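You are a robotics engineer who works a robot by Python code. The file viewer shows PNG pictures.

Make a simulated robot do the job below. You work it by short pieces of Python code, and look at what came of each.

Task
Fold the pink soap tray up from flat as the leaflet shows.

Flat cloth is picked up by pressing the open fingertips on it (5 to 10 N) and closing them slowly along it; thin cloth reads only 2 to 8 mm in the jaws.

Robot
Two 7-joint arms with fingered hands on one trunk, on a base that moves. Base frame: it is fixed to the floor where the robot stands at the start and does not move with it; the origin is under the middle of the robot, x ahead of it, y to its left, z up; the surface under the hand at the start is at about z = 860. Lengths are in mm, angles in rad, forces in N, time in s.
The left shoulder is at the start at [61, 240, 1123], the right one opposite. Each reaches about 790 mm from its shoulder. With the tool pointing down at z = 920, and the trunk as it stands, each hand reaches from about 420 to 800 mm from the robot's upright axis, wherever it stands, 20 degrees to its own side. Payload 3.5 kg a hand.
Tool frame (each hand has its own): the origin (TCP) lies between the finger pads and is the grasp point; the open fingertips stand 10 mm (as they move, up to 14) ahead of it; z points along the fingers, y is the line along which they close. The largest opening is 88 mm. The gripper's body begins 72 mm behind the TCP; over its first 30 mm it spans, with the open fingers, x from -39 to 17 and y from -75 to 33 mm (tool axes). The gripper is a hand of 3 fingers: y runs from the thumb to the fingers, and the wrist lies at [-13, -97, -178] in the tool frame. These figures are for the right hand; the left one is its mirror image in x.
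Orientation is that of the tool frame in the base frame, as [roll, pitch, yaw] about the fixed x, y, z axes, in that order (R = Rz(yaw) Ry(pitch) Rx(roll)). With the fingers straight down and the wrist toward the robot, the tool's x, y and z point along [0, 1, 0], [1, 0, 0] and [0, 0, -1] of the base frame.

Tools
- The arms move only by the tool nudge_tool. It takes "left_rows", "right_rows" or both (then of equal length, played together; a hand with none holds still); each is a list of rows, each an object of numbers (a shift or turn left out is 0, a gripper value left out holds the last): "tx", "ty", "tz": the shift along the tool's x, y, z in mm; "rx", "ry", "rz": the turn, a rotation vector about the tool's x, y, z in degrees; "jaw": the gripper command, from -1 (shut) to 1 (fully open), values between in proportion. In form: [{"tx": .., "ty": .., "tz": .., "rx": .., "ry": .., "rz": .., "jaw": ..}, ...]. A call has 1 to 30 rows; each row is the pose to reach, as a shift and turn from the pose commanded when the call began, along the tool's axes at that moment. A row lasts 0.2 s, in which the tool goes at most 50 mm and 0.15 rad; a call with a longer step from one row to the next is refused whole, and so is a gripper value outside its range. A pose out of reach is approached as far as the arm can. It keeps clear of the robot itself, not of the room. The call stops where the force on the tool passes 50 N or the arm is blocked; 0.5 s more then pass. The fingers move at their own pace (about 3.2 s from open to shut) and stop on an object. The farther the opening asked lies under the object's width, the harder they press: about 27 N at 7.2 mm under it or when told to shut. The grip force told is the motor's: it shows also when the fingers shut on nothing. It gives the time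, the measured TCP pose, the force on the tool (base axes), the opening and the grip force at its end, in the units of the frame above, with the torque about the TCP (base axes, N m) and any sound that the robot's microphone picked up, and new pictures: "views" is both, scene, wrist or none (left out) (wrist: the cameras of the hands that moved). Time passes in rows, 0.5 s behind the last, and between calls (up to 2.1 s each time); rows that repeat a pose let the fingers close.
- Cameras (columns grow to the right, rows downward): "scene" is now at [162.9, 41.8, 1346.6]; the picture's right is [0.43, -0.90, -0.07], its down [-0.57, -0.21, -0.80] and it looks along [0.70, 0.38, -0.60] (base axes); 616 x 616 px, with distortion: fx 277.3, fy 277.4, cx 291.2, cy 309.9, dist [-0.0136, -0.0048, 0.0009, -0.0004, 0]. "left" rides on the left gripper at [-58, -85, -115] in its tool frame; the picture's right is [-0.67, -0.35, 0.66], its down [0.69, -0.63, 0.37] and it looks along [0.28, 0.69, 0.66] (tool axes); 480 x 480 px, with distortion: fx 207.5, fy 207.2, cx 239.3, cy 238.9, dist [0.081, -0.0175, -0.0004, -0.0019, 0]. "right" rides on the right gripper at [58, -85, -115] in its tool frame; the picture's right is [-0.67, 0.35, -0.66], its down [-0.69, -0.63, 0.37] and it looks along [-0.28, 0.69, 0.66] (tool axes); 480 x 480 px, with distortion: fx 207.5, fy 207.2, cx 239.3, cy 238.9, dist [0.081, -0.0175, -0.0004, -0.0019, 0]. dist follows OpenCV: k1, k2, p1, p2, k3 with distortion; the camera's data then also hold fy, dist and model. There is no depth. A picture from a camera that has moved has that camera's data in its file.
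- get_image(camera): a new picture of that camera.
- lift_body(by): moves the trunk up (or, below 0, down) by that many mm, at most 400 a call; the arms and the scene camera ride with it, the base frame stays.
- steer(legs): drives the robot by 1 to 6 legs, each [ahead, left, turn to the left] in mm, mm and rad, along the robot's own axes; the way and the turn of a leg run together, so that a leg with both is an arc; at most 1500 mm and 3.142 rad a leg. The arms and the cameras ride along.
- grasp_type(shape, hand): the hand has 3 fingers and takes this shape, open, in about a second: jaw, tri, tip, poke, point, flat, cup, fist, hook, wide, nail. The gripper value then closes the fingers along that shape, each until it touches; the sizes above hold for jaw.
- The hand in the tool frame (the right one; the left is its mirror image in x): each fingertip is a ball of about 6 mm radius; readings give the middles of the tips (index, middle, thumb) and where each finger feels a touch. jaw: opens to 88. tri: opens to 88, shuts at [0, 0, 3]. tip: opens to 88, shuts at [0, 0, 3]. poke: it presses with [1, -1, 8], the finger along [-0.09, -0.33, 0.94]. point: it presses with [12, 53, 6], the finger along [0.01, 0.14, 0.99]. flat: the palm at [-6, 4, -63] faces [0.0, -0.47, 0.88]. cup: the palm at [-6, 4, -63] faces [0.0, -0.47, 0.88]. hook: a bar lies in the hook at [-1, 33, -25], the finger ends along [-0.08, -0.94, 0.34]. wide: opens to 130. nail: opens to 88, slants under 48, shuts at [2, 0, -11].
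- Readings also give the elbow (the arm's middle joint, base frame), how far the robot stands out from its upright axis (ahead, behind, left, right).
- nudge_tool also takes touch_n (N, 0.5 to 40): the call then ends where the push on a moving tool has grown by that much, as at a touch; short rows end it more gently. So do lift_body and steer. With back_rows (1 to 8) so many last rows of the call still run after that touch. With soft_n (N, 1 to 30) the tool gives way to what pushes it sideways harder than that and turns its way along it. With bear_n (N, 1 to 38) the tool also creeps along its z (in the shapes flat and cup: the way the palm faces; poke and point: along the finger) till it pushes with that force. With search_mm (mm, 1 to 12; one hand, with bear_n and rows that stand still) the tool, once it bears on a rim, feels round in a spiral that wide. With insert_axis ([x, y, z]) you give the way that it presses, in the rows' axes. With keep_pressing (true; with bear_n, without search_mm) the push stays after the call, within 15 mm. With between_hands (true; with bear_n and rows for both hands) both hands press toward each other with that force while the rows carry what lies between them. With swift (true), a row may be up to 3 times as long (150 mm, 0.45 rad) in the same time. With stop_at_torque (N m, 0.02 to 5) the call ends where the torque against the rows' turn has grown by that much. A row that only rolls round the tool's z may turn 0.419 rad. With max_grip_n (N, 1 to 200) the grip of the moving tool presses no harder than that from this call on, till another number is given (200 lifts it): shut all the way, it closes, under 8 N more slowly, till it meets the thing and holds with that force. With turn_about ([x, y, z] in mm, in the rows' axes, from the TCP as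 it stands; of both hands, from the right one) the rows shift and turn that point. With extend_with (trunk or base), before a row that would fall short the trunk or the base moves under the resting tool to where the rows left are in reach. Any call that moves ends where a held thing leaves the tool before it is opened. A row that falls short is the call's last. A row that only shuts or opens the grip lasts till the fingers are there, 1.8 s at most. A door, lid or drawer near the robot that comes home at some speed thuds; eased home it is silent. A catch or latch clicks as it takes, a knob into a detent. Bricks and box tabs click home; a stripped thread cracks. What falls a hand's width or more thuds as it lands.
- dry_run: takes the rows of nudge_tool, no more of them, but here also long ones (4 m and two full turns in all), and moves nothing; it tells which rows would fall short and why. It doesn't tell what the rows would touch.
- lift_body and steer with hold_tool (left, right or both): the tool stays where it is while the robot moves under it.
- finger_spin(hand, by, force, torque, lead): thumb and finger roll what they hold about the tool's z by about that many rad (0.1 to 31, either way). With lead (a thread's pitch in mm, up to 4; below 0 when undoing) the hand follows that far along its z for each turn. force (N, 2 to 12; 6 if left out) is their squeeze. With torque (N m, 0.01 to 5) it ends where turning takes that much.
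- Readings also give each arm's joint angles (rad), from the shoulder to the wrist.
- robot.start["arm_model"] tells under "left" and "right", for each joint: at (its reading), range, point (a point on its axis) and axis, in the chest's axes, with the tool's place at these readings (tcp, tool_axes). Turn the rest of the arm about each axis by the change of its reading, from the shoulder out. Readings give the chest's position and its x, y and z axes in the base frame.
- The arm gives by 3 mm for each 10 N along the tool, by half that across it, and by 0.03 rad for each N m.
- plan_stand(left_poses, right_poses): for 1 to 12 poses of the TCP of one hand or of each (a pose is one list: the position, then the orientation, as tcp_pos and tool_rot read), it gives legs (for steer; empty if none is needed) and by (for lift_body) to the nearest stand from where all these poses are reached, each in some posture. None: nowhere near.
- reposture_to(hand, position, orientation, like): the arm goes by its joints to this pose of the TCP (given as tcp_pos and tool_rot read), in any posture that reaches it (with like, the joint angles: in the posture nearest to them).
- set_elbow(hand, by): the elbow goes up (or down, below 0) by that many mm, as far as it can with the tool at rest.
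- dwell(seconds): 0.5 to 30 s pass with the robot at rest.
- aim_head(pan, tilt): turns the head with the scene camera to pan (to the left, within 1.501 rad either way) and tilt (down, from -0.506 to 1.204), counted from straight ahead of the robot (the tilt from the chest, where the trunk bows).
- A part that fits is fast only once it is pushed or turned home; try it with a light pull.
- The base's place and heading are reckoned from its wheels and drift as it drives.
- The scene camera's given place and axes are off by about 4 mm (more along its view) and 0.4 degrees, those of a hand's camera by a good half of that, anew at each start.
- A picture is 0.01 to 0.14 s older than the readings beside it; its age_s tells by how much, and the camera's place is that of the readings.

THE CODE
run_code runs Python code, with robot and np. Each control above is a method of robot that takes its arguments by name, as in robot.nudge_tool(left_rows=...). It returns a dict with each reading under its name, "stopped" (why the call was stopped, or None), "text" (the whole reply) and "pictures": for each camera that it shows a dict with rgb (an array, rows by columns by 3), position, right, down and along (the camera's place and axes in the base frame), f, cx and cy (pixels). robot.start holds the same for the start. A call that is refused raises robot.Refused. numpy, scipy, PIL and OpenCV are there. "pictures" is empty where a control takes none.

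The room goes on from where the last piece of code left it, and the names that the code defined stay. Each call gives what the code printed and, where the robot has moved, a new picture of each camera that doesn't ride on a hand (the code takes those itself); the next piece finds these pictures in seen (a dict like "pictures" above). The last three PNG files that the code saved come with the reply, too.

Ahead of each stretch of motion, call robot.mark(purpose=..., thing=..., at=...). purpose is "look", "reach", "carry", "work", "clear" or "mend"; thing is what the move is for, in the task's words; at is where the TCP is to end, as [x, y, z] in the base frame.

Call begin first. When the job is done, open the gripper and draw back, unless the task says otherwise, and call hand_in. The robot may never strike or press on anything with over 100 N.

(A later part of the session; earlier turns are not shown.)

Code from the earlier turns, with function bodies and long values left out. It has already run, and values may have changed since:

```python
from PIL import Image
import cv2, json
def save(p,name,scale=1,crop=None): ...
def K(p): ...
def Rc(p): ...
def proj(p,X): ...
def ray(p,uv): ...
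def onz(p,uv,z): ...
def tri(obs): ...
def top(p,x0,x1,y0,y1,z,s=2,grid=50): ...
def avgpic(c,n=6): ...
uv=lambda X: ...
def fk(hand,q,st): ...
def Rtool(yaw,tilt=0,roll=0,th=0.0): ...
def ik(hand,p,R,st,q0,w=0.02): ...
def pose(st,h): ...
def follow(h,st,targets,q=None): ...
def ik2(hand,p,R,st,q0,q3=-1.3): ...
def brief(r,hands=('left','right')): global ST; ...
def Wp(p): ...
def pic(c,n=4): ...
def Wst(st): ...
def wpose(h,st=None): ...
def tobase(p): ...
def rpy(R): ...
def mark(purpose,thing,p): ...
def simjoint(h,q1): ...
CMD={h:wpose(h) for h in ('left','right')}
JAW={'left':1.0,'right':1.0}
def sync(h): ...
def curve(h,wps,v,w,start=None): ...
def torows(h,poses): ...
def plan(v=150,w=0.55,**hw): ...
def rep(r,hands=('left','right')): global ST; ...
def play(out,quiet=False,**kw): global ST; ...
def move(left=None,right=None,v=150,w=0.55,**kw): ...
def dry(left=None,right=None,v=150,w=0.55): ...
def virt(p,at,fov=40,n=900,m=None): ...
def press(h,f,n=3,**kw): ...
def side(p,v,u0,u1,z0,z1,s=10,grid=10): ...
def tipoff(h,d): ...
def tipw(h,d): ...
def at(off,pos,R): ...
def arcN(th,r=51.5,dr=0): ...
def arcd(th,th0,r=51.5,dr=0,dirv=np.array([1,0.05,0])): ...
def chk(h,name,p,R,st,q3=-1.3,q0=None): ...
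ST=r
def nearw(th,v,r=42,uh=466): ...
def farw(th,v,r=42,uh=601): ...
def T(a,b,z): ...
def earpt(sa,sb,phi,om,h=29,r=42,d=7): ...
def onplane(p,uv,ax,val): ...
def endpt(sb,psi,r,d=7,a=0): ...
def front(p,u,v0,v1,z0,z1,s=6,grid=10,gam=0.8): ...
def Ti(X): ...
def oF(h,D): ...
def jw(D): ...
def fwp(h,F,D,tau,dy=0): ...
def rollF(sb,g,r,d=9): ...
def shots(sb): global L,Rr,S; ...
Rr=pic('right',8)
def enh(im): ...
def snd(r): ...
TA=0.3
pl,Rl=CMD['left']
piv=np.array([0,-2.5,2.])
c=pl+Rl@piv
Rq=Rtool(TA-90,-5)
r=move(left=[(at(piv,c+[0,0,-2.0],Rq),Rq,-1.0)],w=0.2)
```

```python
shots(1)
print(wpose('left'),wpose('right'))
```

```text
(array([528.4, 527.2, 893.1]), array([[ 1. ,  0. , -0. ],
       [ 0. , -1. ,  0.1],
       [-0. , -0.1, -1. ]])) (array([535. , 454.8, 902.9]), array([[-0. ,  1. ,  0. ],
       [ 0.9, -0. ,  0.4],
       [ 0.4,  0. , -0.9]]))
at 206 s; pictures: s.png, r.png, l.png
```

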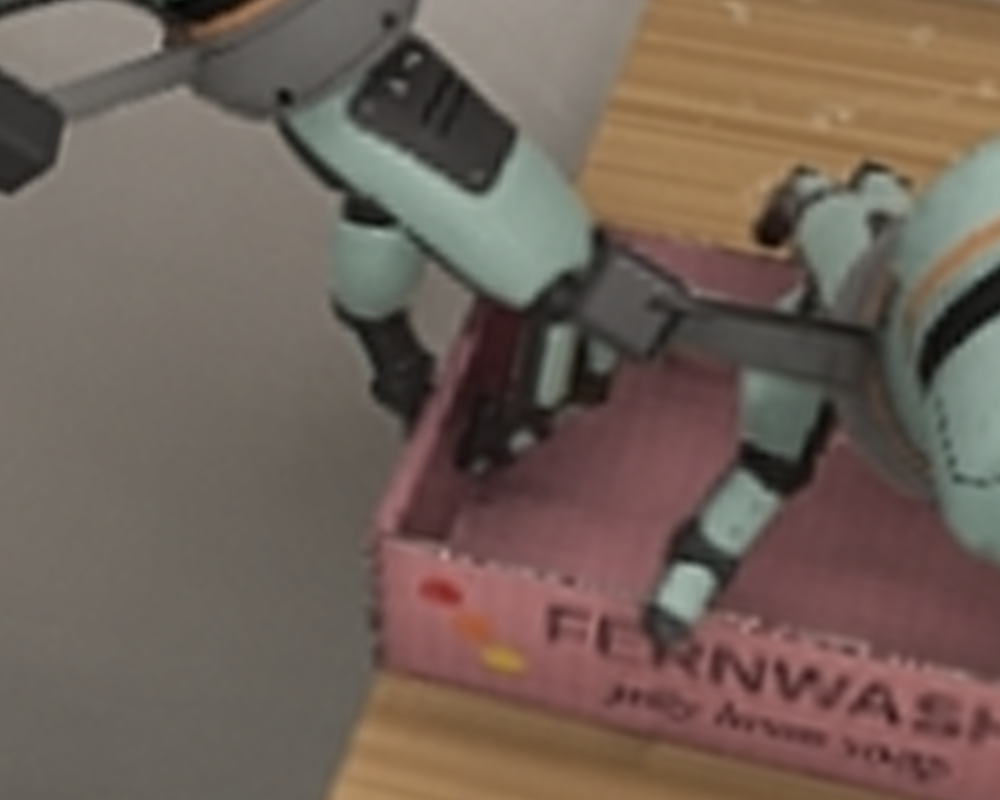

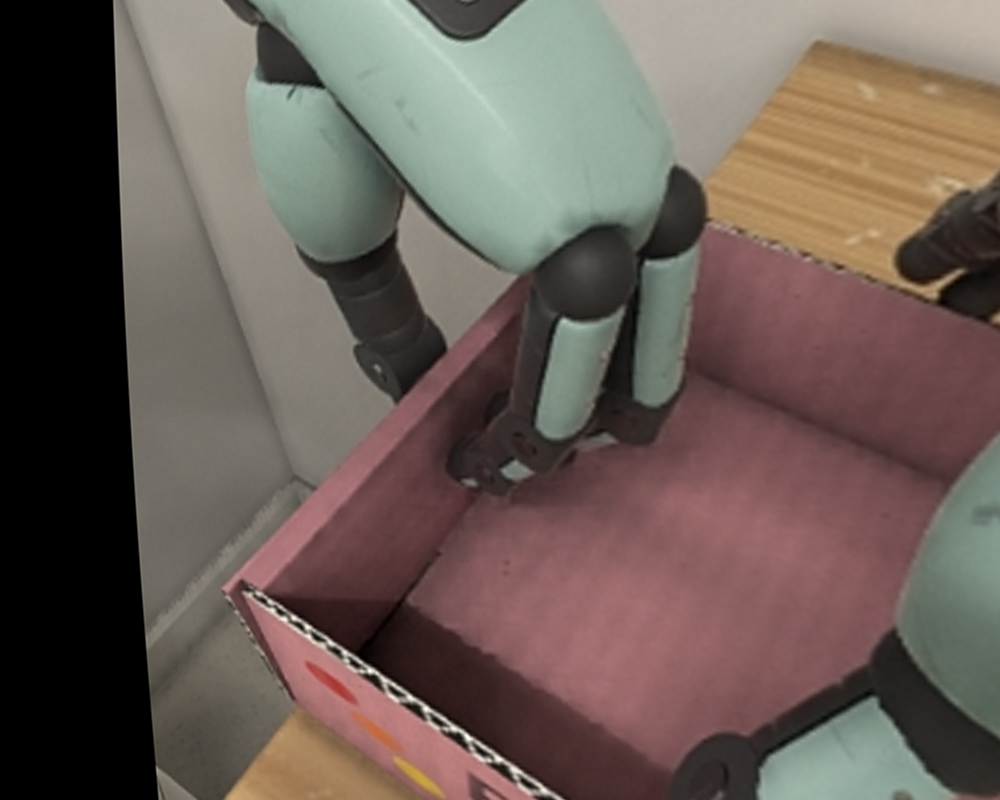

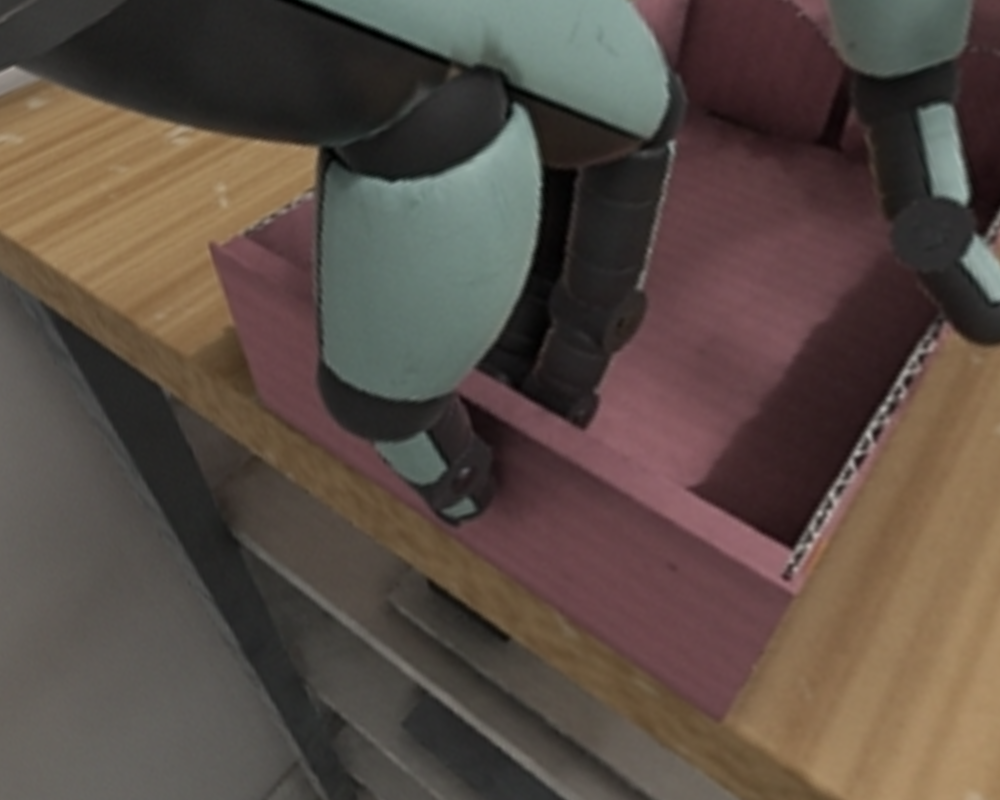

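```python
Rr=pic('right',6)
V=virt(Rr,T(-30,101,4),22,1000,800); 
im=V['rgb'].astype(float); im=np.clip((im/255)**0.6*255*1.2,0,255).astype(np.uint8)
from PIL import Image
Image.fromarray(im).save('r.png')
print(ST['text'] if 'text' in ST else ST.keys())
```

```text
t: 205.9
left_tcp_pos: [400.7, 629.8, 893.1]
left_tool_rot: [-3.053, 0.002, 0.232]
left_force: [1.7, 1.7, 6.0]
left_torque: [-0.06, -0.03, 0.02]
left_grip_width: 7.3
left_grasp_force: 19.9
left_shape: jaw
left_fingertips: [[-6.1, 5.2, 2.4], [9.4, 6.5, 0.7], [-0.7, -7.3, 1.9]]
left_touch: [[-6.2, 2.7, 1.4], [9.4, 3.5, 0.8], [-1.4, -2.6, 1.5]]
left_joint angles: [1.119, 0.672, -0.62, 1.395, 2.035, -1.785, -0.281]
left_elbow: [132.9, 808.6, 1017.7]
right_tcp_pos: [422.9, 560.6, 902.9]
right_tool_rot: [3.116, -0.431, 1.8]
right_force: [0.1, -1.4, 3.2]
right_torque: [-0.06, 0.3, 0.04]
right_grip_width: 129.8
right_grasp_force: 0.0
right_shape: wide
right_fingertips: [[4.4, 70.2, -13.1], [-9.9, 71.1, -10.6], [2.7, -70.9, -13.0]]
right_touch: [-, [-9.0, 66.8, -11.2], [-0.2, -64.3, -12.7]]
right_joint angles: [1.403, 0.614, -1.222, 1.721, 1.056, -1.295, 2.053]
right_elbow: [321.1, 168.7, 1070.7]
left joints allow a turn about the tool's z of: [1.222, -1.571]
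trunk travel left (down, up): [-206.0, 249.0]
robot x, y, heading: [-107.2, 386.6, 0.231]
stands out: [637.0, 260.0, 436.0, 367.0]
chest position: [-86.0, 392.4, 1127.6]
chest axes: [[0.9596, 0.227, -0.1664], [-0.2302, 0.9732, 0.0], [0.162, 0.0383, 0.9861]]
head pan, tilt: [0.0, 0.721]
at 206 s; pictures: r.png
```

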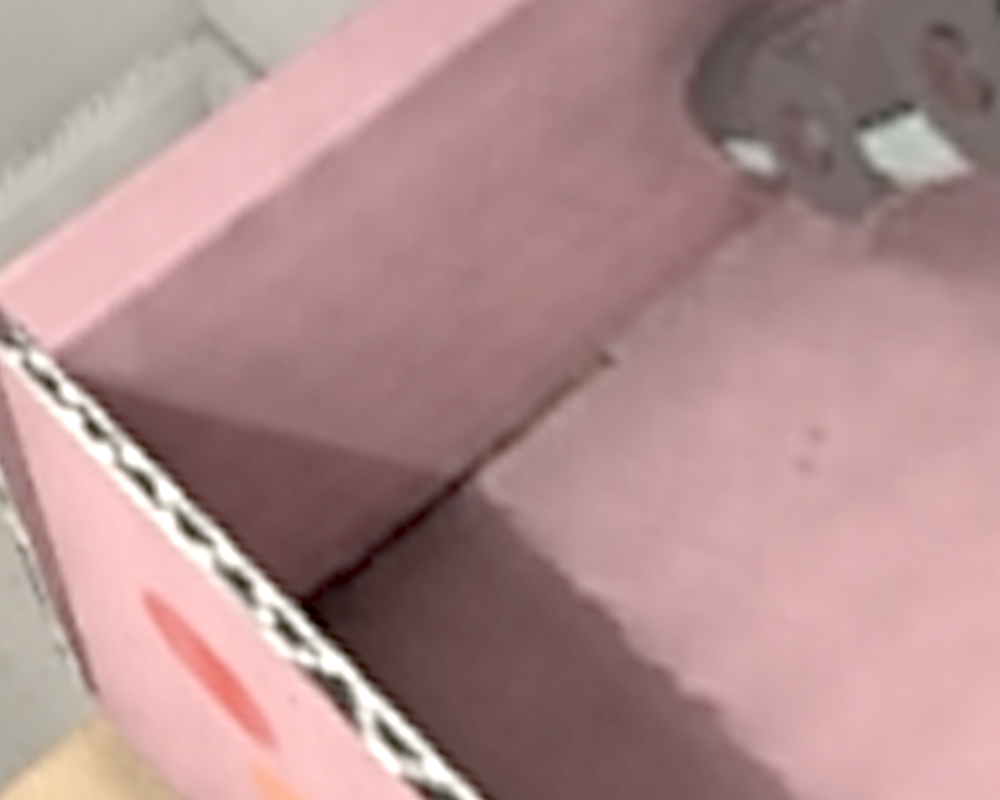

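```python
p0,R0=CMD['left']; piv=np.array([0,-2.5,2.]); P=p0+R0@piv
R1=Rtool(TA-90,-11); p1=at(piv,P+[0,0,-2.0],R1)
mark('work','inner wall of the pink soap tray',p1)
r=move(left=[(p1,R1,-1)],v=10,w=0.15); snd(r)
Rr=pic('right',6)
V=virt(Rr,T(-30,101,4),22,1000,800)
def gam(V,name,g=0.6,k=1.2):
    im=V['rgb'].astype(float); Image.fromarray(np.clip((im/255)**g*255*k,0,255).astype(np.uint8)).save(name)
gam(V,'r.png')
L=pic('left',3); save(virt(L,T(0,95,40),65,1000,800),'l.png')
```

```text
t 207.0 stopped: None
  left p [527.8 525.5 892.2] dev [-0.2 -2.   3.2] [-0.1 -0.   0.4] F [ 0.7 -0.5  9. ] T [-0.02, -0.02, 0.0] w 8.4 gf 20.6
      tips [[-3.7, 5.8, 1.5], [8.7, 6.6, 0.3], [-0.6, -7.2, 1.5]] W [[524.2, 520.0, 889.6], [536.6, 519.2, 890.7], [527.2, 532.9, 892.1]] q [1.17, 0.67, -0.68, 1.4, 2.01, -1.83, -0.21]
   left_touch : [[-3.2, 2.2, 1.8], [8.9, 3.7, 0.9], [0.0, -3.5, 1.2]]
   right_touch : [None, [-9.0, 66.3, -10.8], [0.2, -64.9, -11.5]]
   left joints allow a turn about the tool's z of : [1.222, -1.396]
SOUND: []
at 207 s; pictures: scene, r.png, l.png
```

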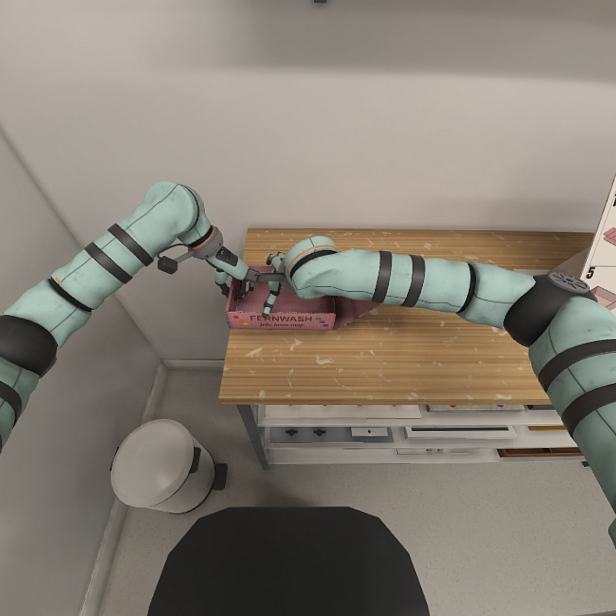

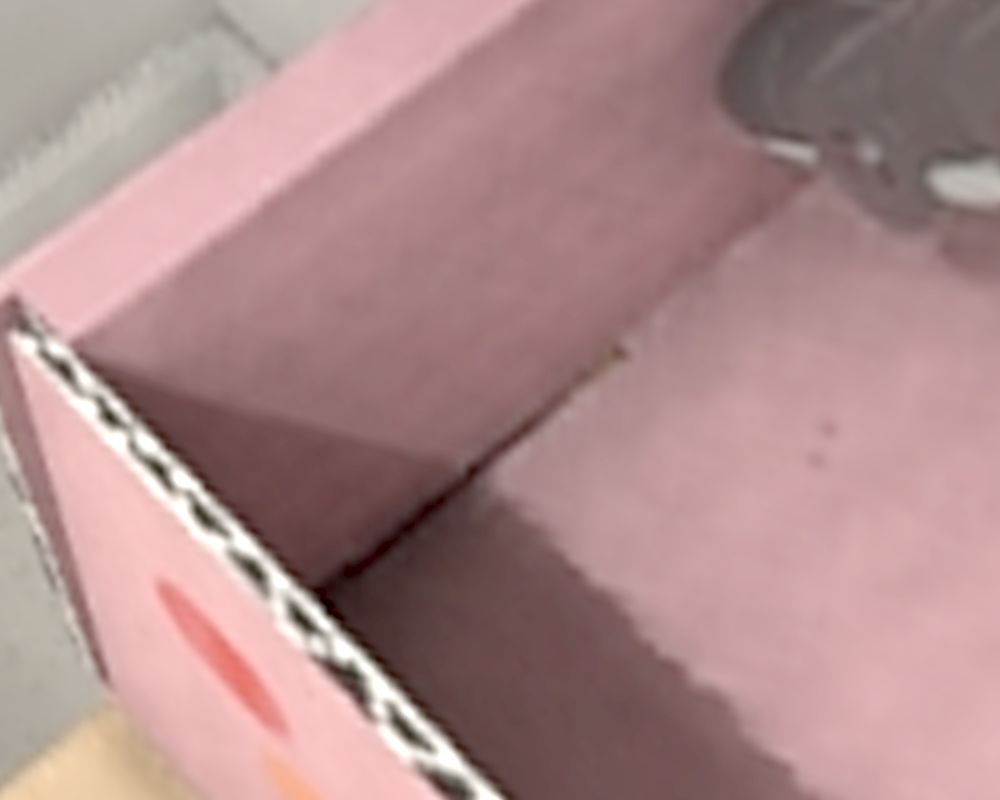

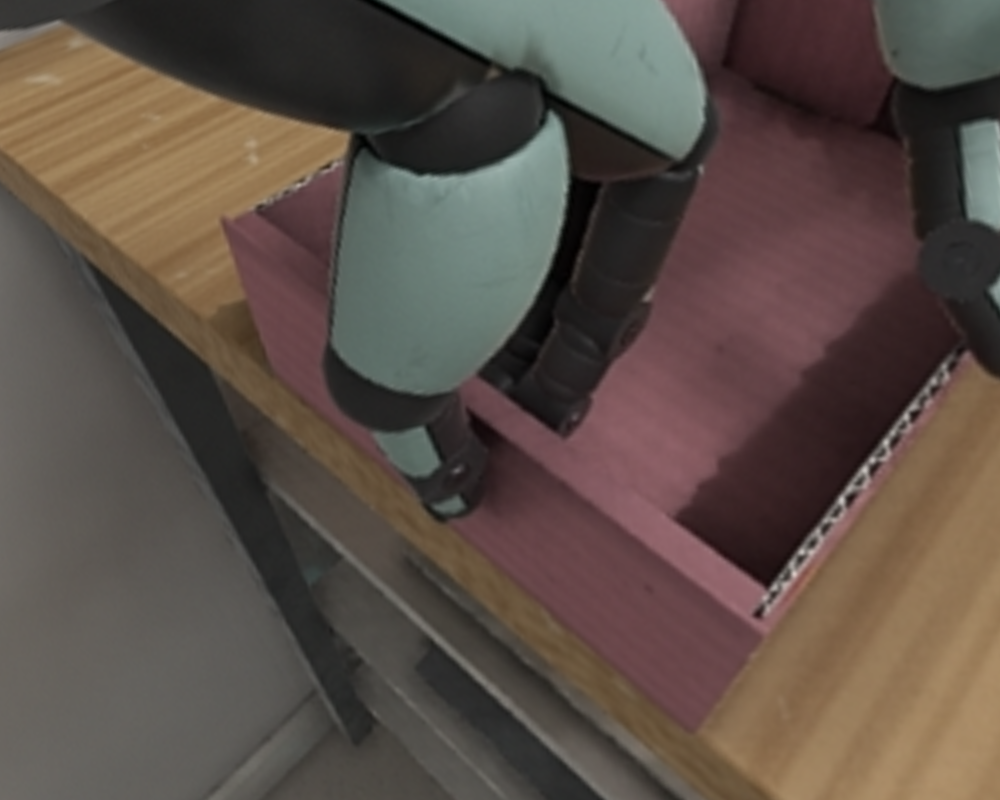

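```python
TC=np.array([534,423,860.])
sync('left'); p0,R0=CMD['left']
wp=[(p0+[0,0.5,0.5],R0,jw(28)),fwp('left',T(0,91,64),58,-10),fwp('left',T(0,102.5,64),76,-10)]
mark('reach','top of the left inner wall',wp[-1][0])
r=move(left=wp,v=80); snd(r)
Rr=pic('right',6)
gam(virt(Rr,T(-30,101,4),22,1000,800),'s.png')
save(virt(Rr,T(0,95,40),65,1000,800),'r.png')
L=pic('left',3); save(virt(L,T(0,95,40),65,1000,800),'l.png')
```

```text
t 211.9 stopped: None
  left p [531.1 562.3 930.4] dev [-0.1 -0.1 -3.2] [-0.3 -0.  -0.2] F [-0.7  0.3  2.4] T [-0.12, 0.03, -0.07] w 65.5 gf 0.1
      tips [[-4.9, 37.7, 3.4], [10.0, 38.2, 3.2], [0.1, -38.9, 2.5]] W [[526.3, 525.7, 920.7], [541.2, 525.2, 920.8], [531.2, 601.0, 934.5]] q [1.2, 0.77, -0.65, 1.4, 2.15, -1.9, -0.22]
   left_touch : [None, [6.3, 38.4, 10.1], None]
   right_touch : [None, [-8.7, 66.0, -12.0], [-0.6, -64.7, -12.2]]
   left joints allow a turn about the tool's z of : [0.873, -2.443]
   heard : click, click
SOUND: ['heard: click, click']
at 212 s; pictures: scene, s.png, r.png, l.png
```

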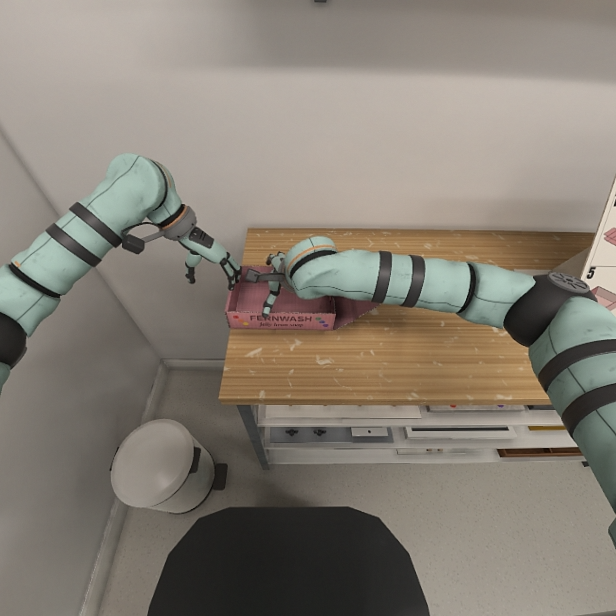

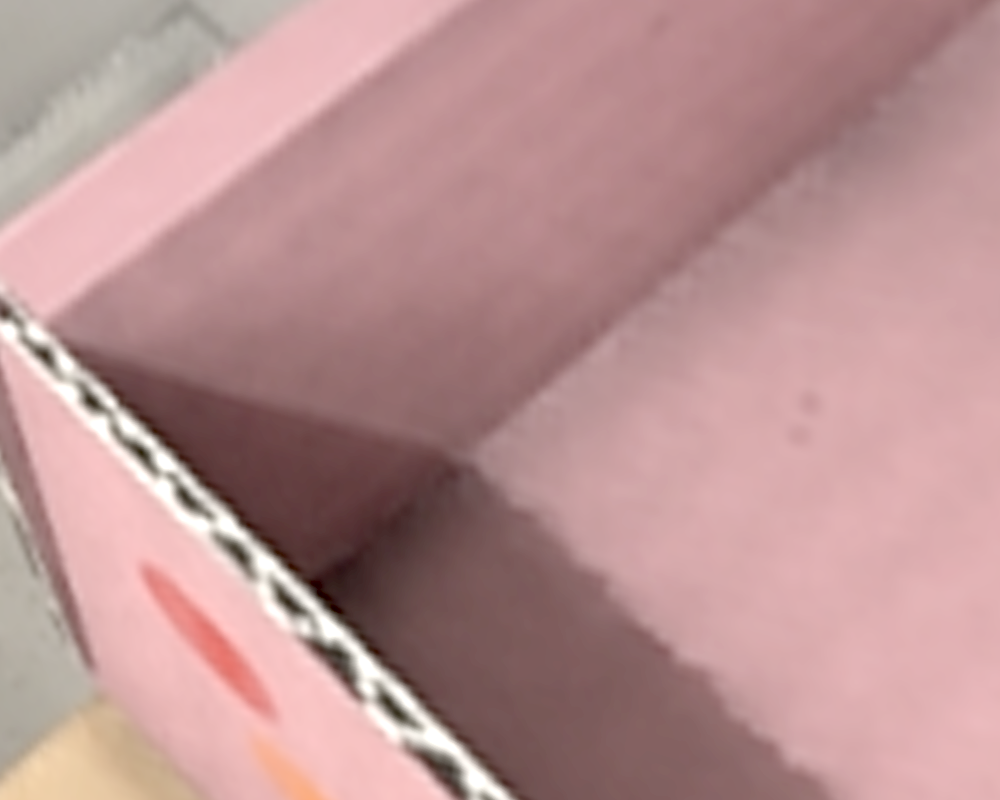

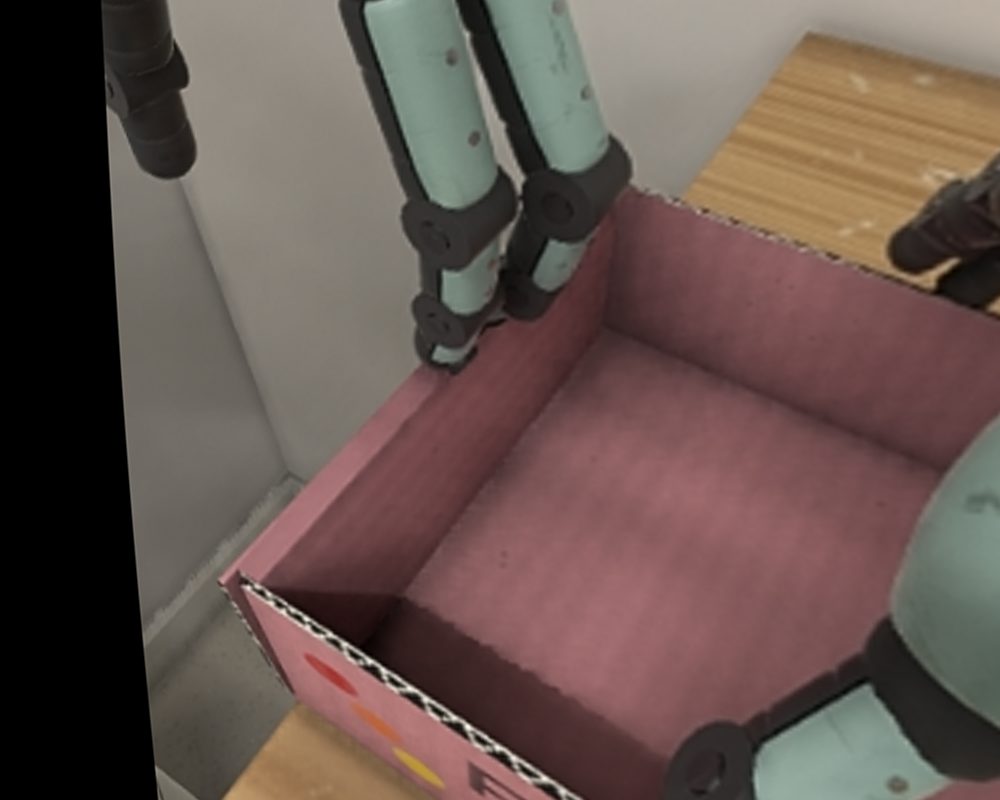

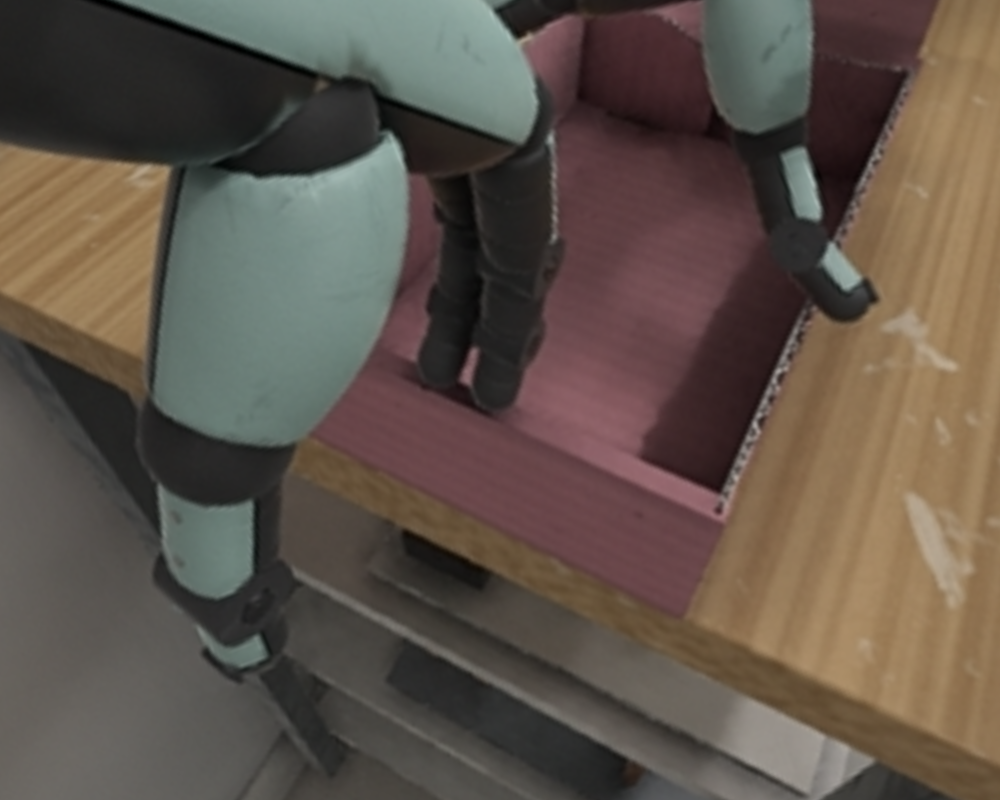

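```python
sync('left')
mark('work','top of the left inner wall',CMD['left'][0])
r=press('left',12); snd(r)
p,R=CMD['right']
mark('clear','long walls of the pink soap tray',p+[0,-30,60])
r=move(right=[(p+[0,-3,25],R,1.0),(p+[0,-30,60],R,1.0)],v=120); snd(r); rep(r)
S=pic('scene',3); save(virt(S,T(0,-40,30),50,1200,800),'s.png')
Rr=pic('right',1); save(Rr,'r.png',2)
L=pic('left',3); save(virt(L,T(0,0,30),75,1000,800),'l.png')
```

```text
t 212.9 stopped: None
  left p [532.  562.9 929. ] dev [ 0.9  0.6 -1.4] [-0.4 -0.3  0.1] F [ 1.5 -1.6 12. ] T [-0.43, -0.12, 0.06] w 65.0 gf 0.1
      tips [[-4.9, 37.7, 3.4], [8.9, 37.6, 3.3], [0.1, -38.9, 2.5]] W [[527.2, 526.2, 919.5], [541.0, 526.4, 919.7], [532.0, 601.7, 932.8]] q [1.19, 0.77, -0.64, 1.41, 2.14, -1.89, -0.23]
   left_mean force : [1.08, -0.75, 9.26]
   left_still pressing with : 12
   left_touch : [[-5.6, 38.3, 8.9], [7.4, 37.5, 8.3], None]
   right_mean force : [-0.24, -0.12, 2.99]
   right_touch : [None, [-8.9, 65.8, -11.2], [1.2, -65.3, -11.4]]
   left joints allow a turn about the tool's z of : [0.873, -2.269]
SOUND: []
t 214.1 stopped: None
  right p [533.1 426.4 963.1] dev [-2.6 -0.1 -2.3] [-0. -1.  0.] F [ 0.1 -0.2  0.1] T [-0.01, -0.02, 0.01] w 130.0 gf 0.1
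      tips [[4.4, 70.2, -13.1], [-8.9, 70.8, -10.9], [0.3, -70.2, -12.9]] W [[602.9, 424.8, 979.0], [603.7, 413.6, 971.5], [462.6, 421.4, 972.7]] q [1.47, 0.74, -1.15, 1.83, 1.21, -1.37, 2.03]
   left_still pressing with : 12
   left_touch : [None, [6.5, 37.9, 9.3], None]
   right joints allow a turn about the tool's z of : [1.571, -0.873]
SOUND: []
t 214.1 stopped: None
  left p [531.6 562.1 931. ] dev [-0.4 -0.8  2. ] [-0.1 -0.1  0.2] F [ 2.3  0.1 14.3] T [-0.45, -0.12, 0.05] w 65.6 gf 0.1
      tips [[-4.9, 37.7, 3.4], [8.9, 37.6, 3.3], [0.1, -38.9, 2.5]] W [[527.0, 525.4, 921.6], [540.8, 525.5, 921.8], [531.5, 600.9, 934.8]] q [1.19, 0.77, -0.64, 1.4, 2.14, -1.89, -0.24]
  right p [533.1 426.4 963.1] dev [-2.6 -0.1 -2.3] [-0. -1.  0.] F [ 0.1 -0.2  0.1] T [-0.01, -0.02, 0.01] w 130.0 gf 0.1
      tips [[4.4, 70.2, -13.1], [-8.9, 70.8, -10.9], [0.3, -70.2, -12.9]] W [[602.9, 424.8, 979.0], [603.7, 413.6, 971.5], [462.6, 421.4, 972.7]] q [1.47, 0.74, -1.15, 1.83, 1.21, -1.37, 2.03]
   left_still pressing with : 12
   left_touch : [None, [6.5, 37.9, 9.3], None]
   right joints allow a turn about the tool's z of : [1.571, -0.873]
at 214 s; pictures: scene, s.png, r.png, l.png
```

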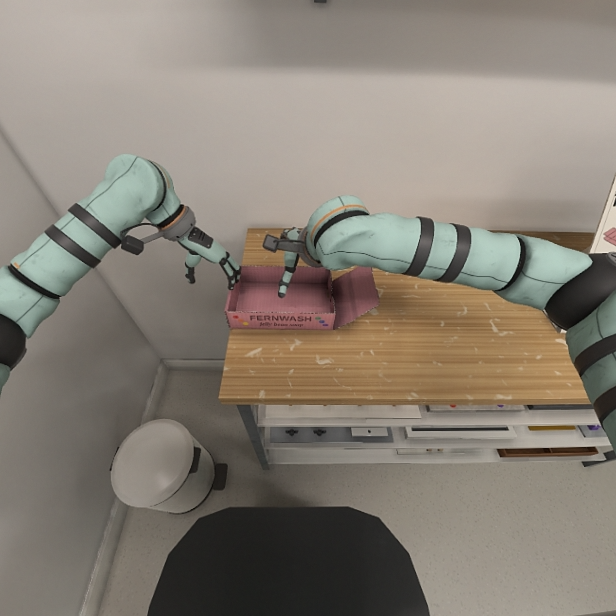

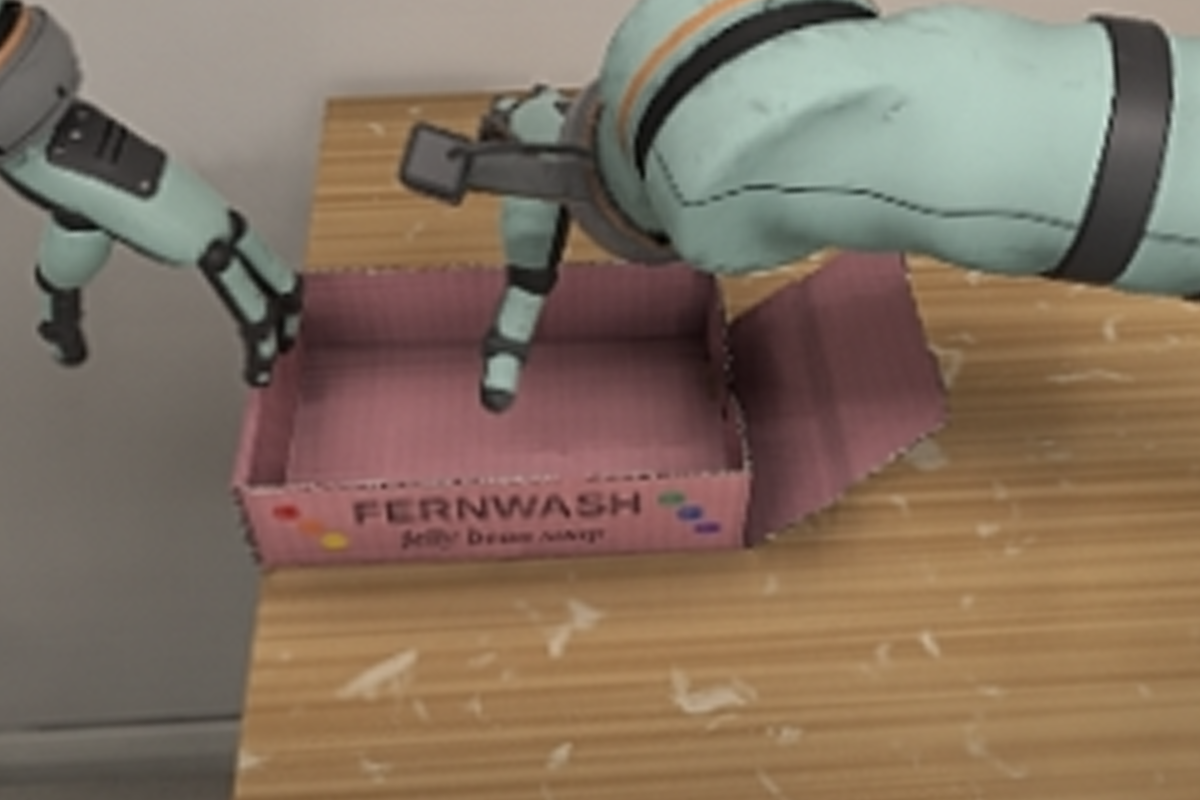

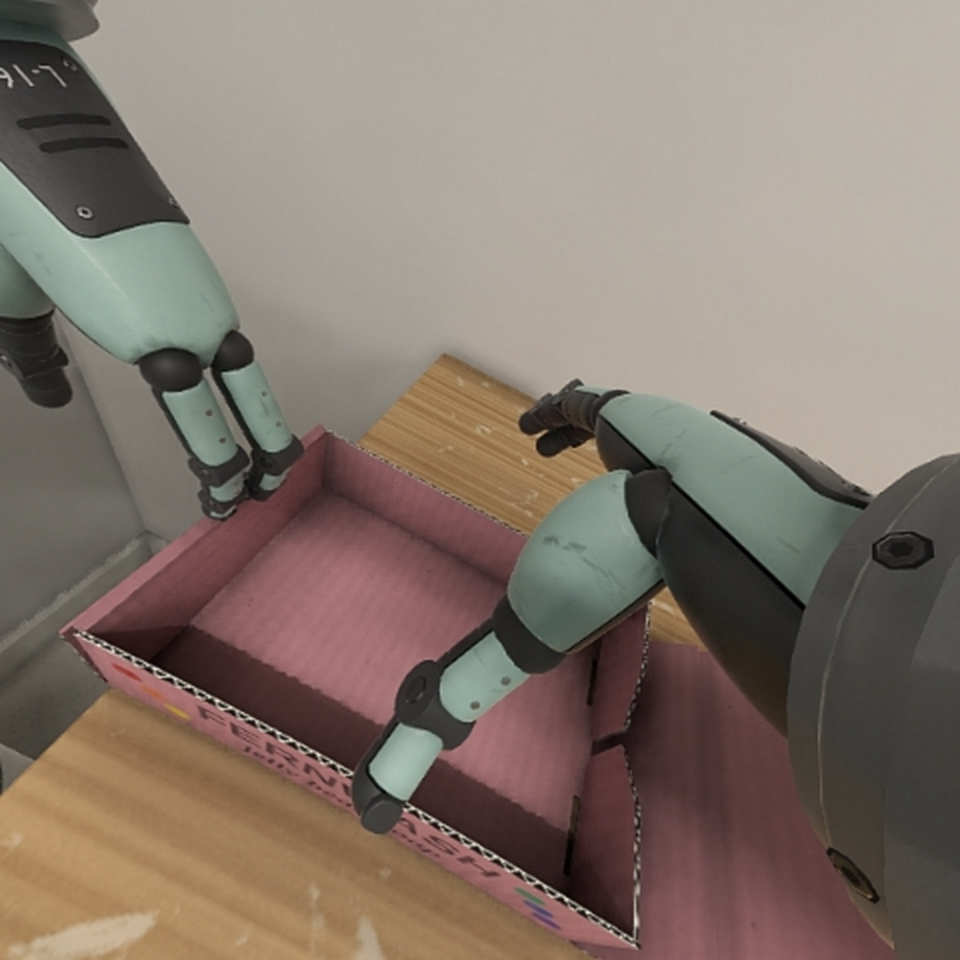

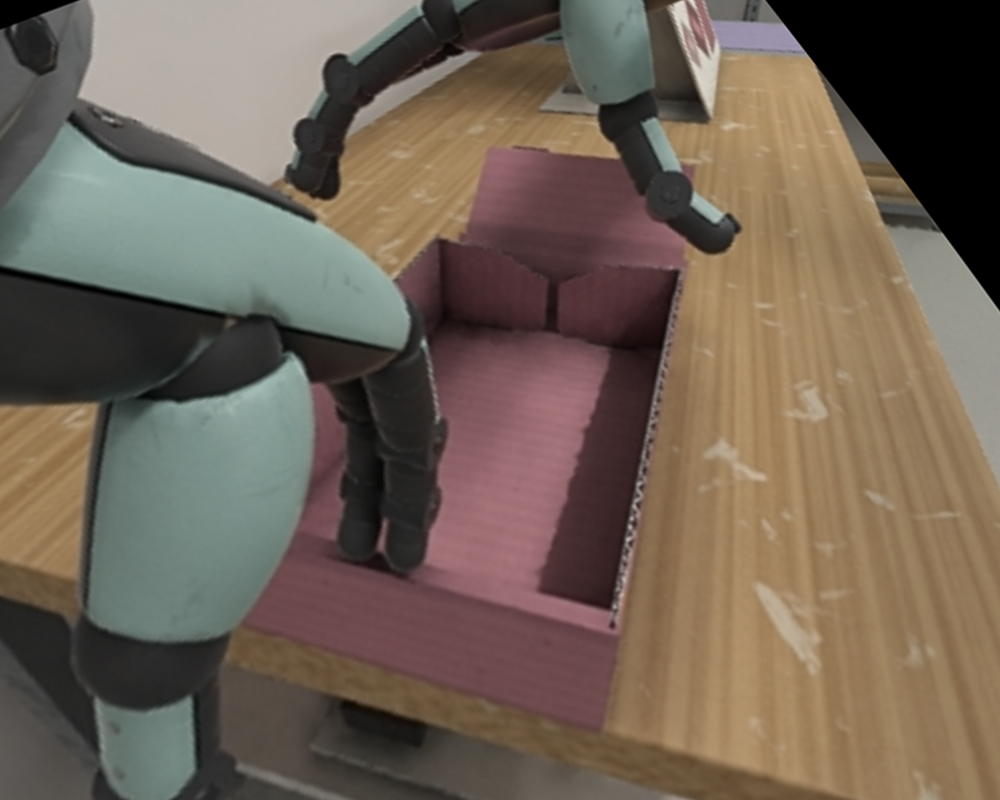

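```python
VS=virt(S,T(0,-40,30),50,1200,800); VL=virt(L,T(0,0,30),75,1000,800)
def overlay(V,pts,name,lines=()):
    im=np.array(V['rgb']).astype(np.uint8).copy()
    for a,b in lines:
        q=proj(V,np.linspace(a,b,12))
        for x,y in q: cv2.circle(im,(int(round(x)),int(round(y))),1,(0,255,0),-1)
    for x,y in proj(V,np.array(pts)): cv2.circle(im,(int(round(x)),int(round(y))),4,(0,0,255),1)
    Image.fromarray(im).save(name)
def boxpts(): return [T(a,b,z) for a in(-67,67) for b in(-103,103) for z in(0,52)]
overlay(VS,boxpts(),'s.png'); overlay(VL,boxpts(),'l.png')
```

```text
at 214 s; pictures: s.png, l.png
```

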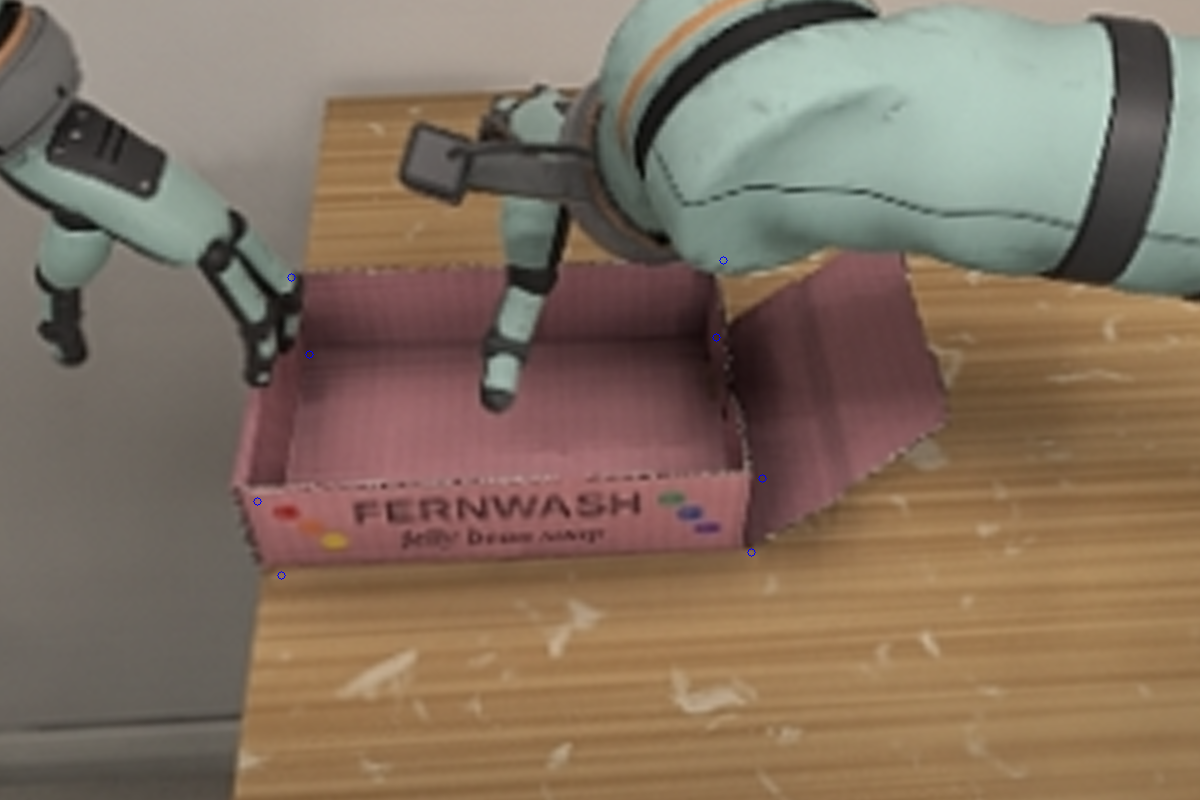

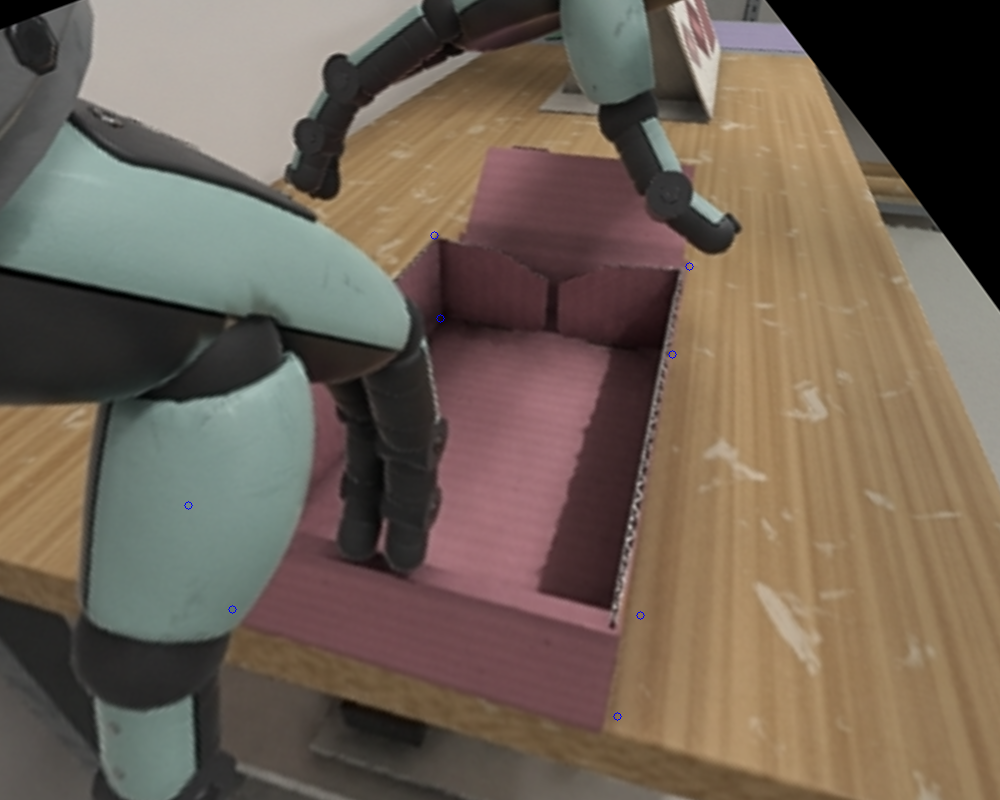

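```python
TC=np.array([536,427,860.]); TA=-0.2
p,R=wpose('left'); CMD['left']=(p+4*CMD['left'][1][:,2],CMD['left'][1])
wp=[fwp('left',T(-1,94,66),76,-10),fwp('left',T(0,50,55),76,-10),fwp('left',T(0,43,35),76,-10),fwp('left',T(0,43,13),76,-10)]
mark('reach','floor of the pink soap tray',wp[-1][0])
r=move(left=wp,v=110); snd(r)
sync('left')
p,R=CMD['left']
mark('carry','pink soap tray',p+[0,-50,-4])
r=press('left',8,n=2)
p,R=CMD['left']
r=move(left=[(p+[0,-50,0],R,JAW['left'])],v=45,bear_n=10,keep_pressing=True); snd(r)
S=pic('scene',3); VS=virt(S,T(0,-90,30),50,1200,800); save(VS,'s.png')
Rr=pic('right',1); save(Rr,'r.png',2)
L=pic('left',3); VL=virt(L,T(0,-50,30),75,1000,800); save(VL,'l.png')
```

```text
t 215.6 stopped: None
  left p [536.4 509.5 879.9] dev [ 2.1  2.6 -2.7] [-0.2  0.2 -0.3] F [-0.5  0.5  7.4] T [-0.46, -0.02, -0.03] w 71.2 gf 0.1
      tips [[-4.9, 37.7, 3.4], [8.7, 49.1, 3.1], [0.1, -38.9, 2.5]] W [[531.1, 472.9, 870.1], [544.6, 461.6, 868.4], [536.8, 548.2, 884.1]] q [1.18, 0.62, -0.7, 1.34, 1.99, -1.79, -0.26]
   left_touch : [None, [9.7, 51.3, 10.5], None]
   left joints allow a turn about the tool's z of : [1.047, -1.745]
SOUND: []
t 216.5 stopped: None
  left p [533.2 508.2 879. ] dev [-3.1 -1.2 -0.9] [ 0.5 -0.1  0.2] F [ 1.1 -0.2  4. ] T [-0.19, 0.03, 0.03] w 64.3 gf 0.2
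      tips [[-4.9, 37.7, 3.4], [8.9, 36.2, 2.7], [0.1, -38.9, 2.5]] W [[528.1, 471.8, 868.9], [541.9, 473.1, 869.8], [533.5, 546.9, 883.5]] q [1.18, 0.62, -0.71, 1.34, 1.98, -1.79, -0.26]
   left_mean force : [0.45, -0.35, 2.68]
   left_still pressing with : 8
   left_touch : [[-8.3, 41.7, 8.9], None, None]
   right_mean force : [-0.14, -0.05, -0.11]
   left joints allow a turn about the tool's z of : [1.047, -1.92]
t 218.2 stopped: None
  left p [534.9 458.4 876.9] dev [ 1.7  0.1 -2.1] [-0.7 -0.1  0. ] F [ 0.3  2.  13. ] T [-0.48, -0.04, -0.01] w 66.9 gf 0.1
      tips [[-5.5, 41.5, 2.6], [8.4, 39.7, 3.6], [0.1, -38.9, 2.5]] W [[529.2, 417.9, 867.4], [543.1, 419.8, 866.7], [535.2, 497.1, 881.0]] q [1.23, 0.51, -0.74, 1.28, 1.92, -1.74, -0.23]
   left_still pressing with : 10
   left_touch : [[-9.6, 46.1, 8.9], [8.5, 40.2, 8.3], None]
   left joints allow a turn about the tool's z of : [0.873, -1.222]
SOUND: []
at 218 s; pictures: scene, s.png, r.png, l.png
```

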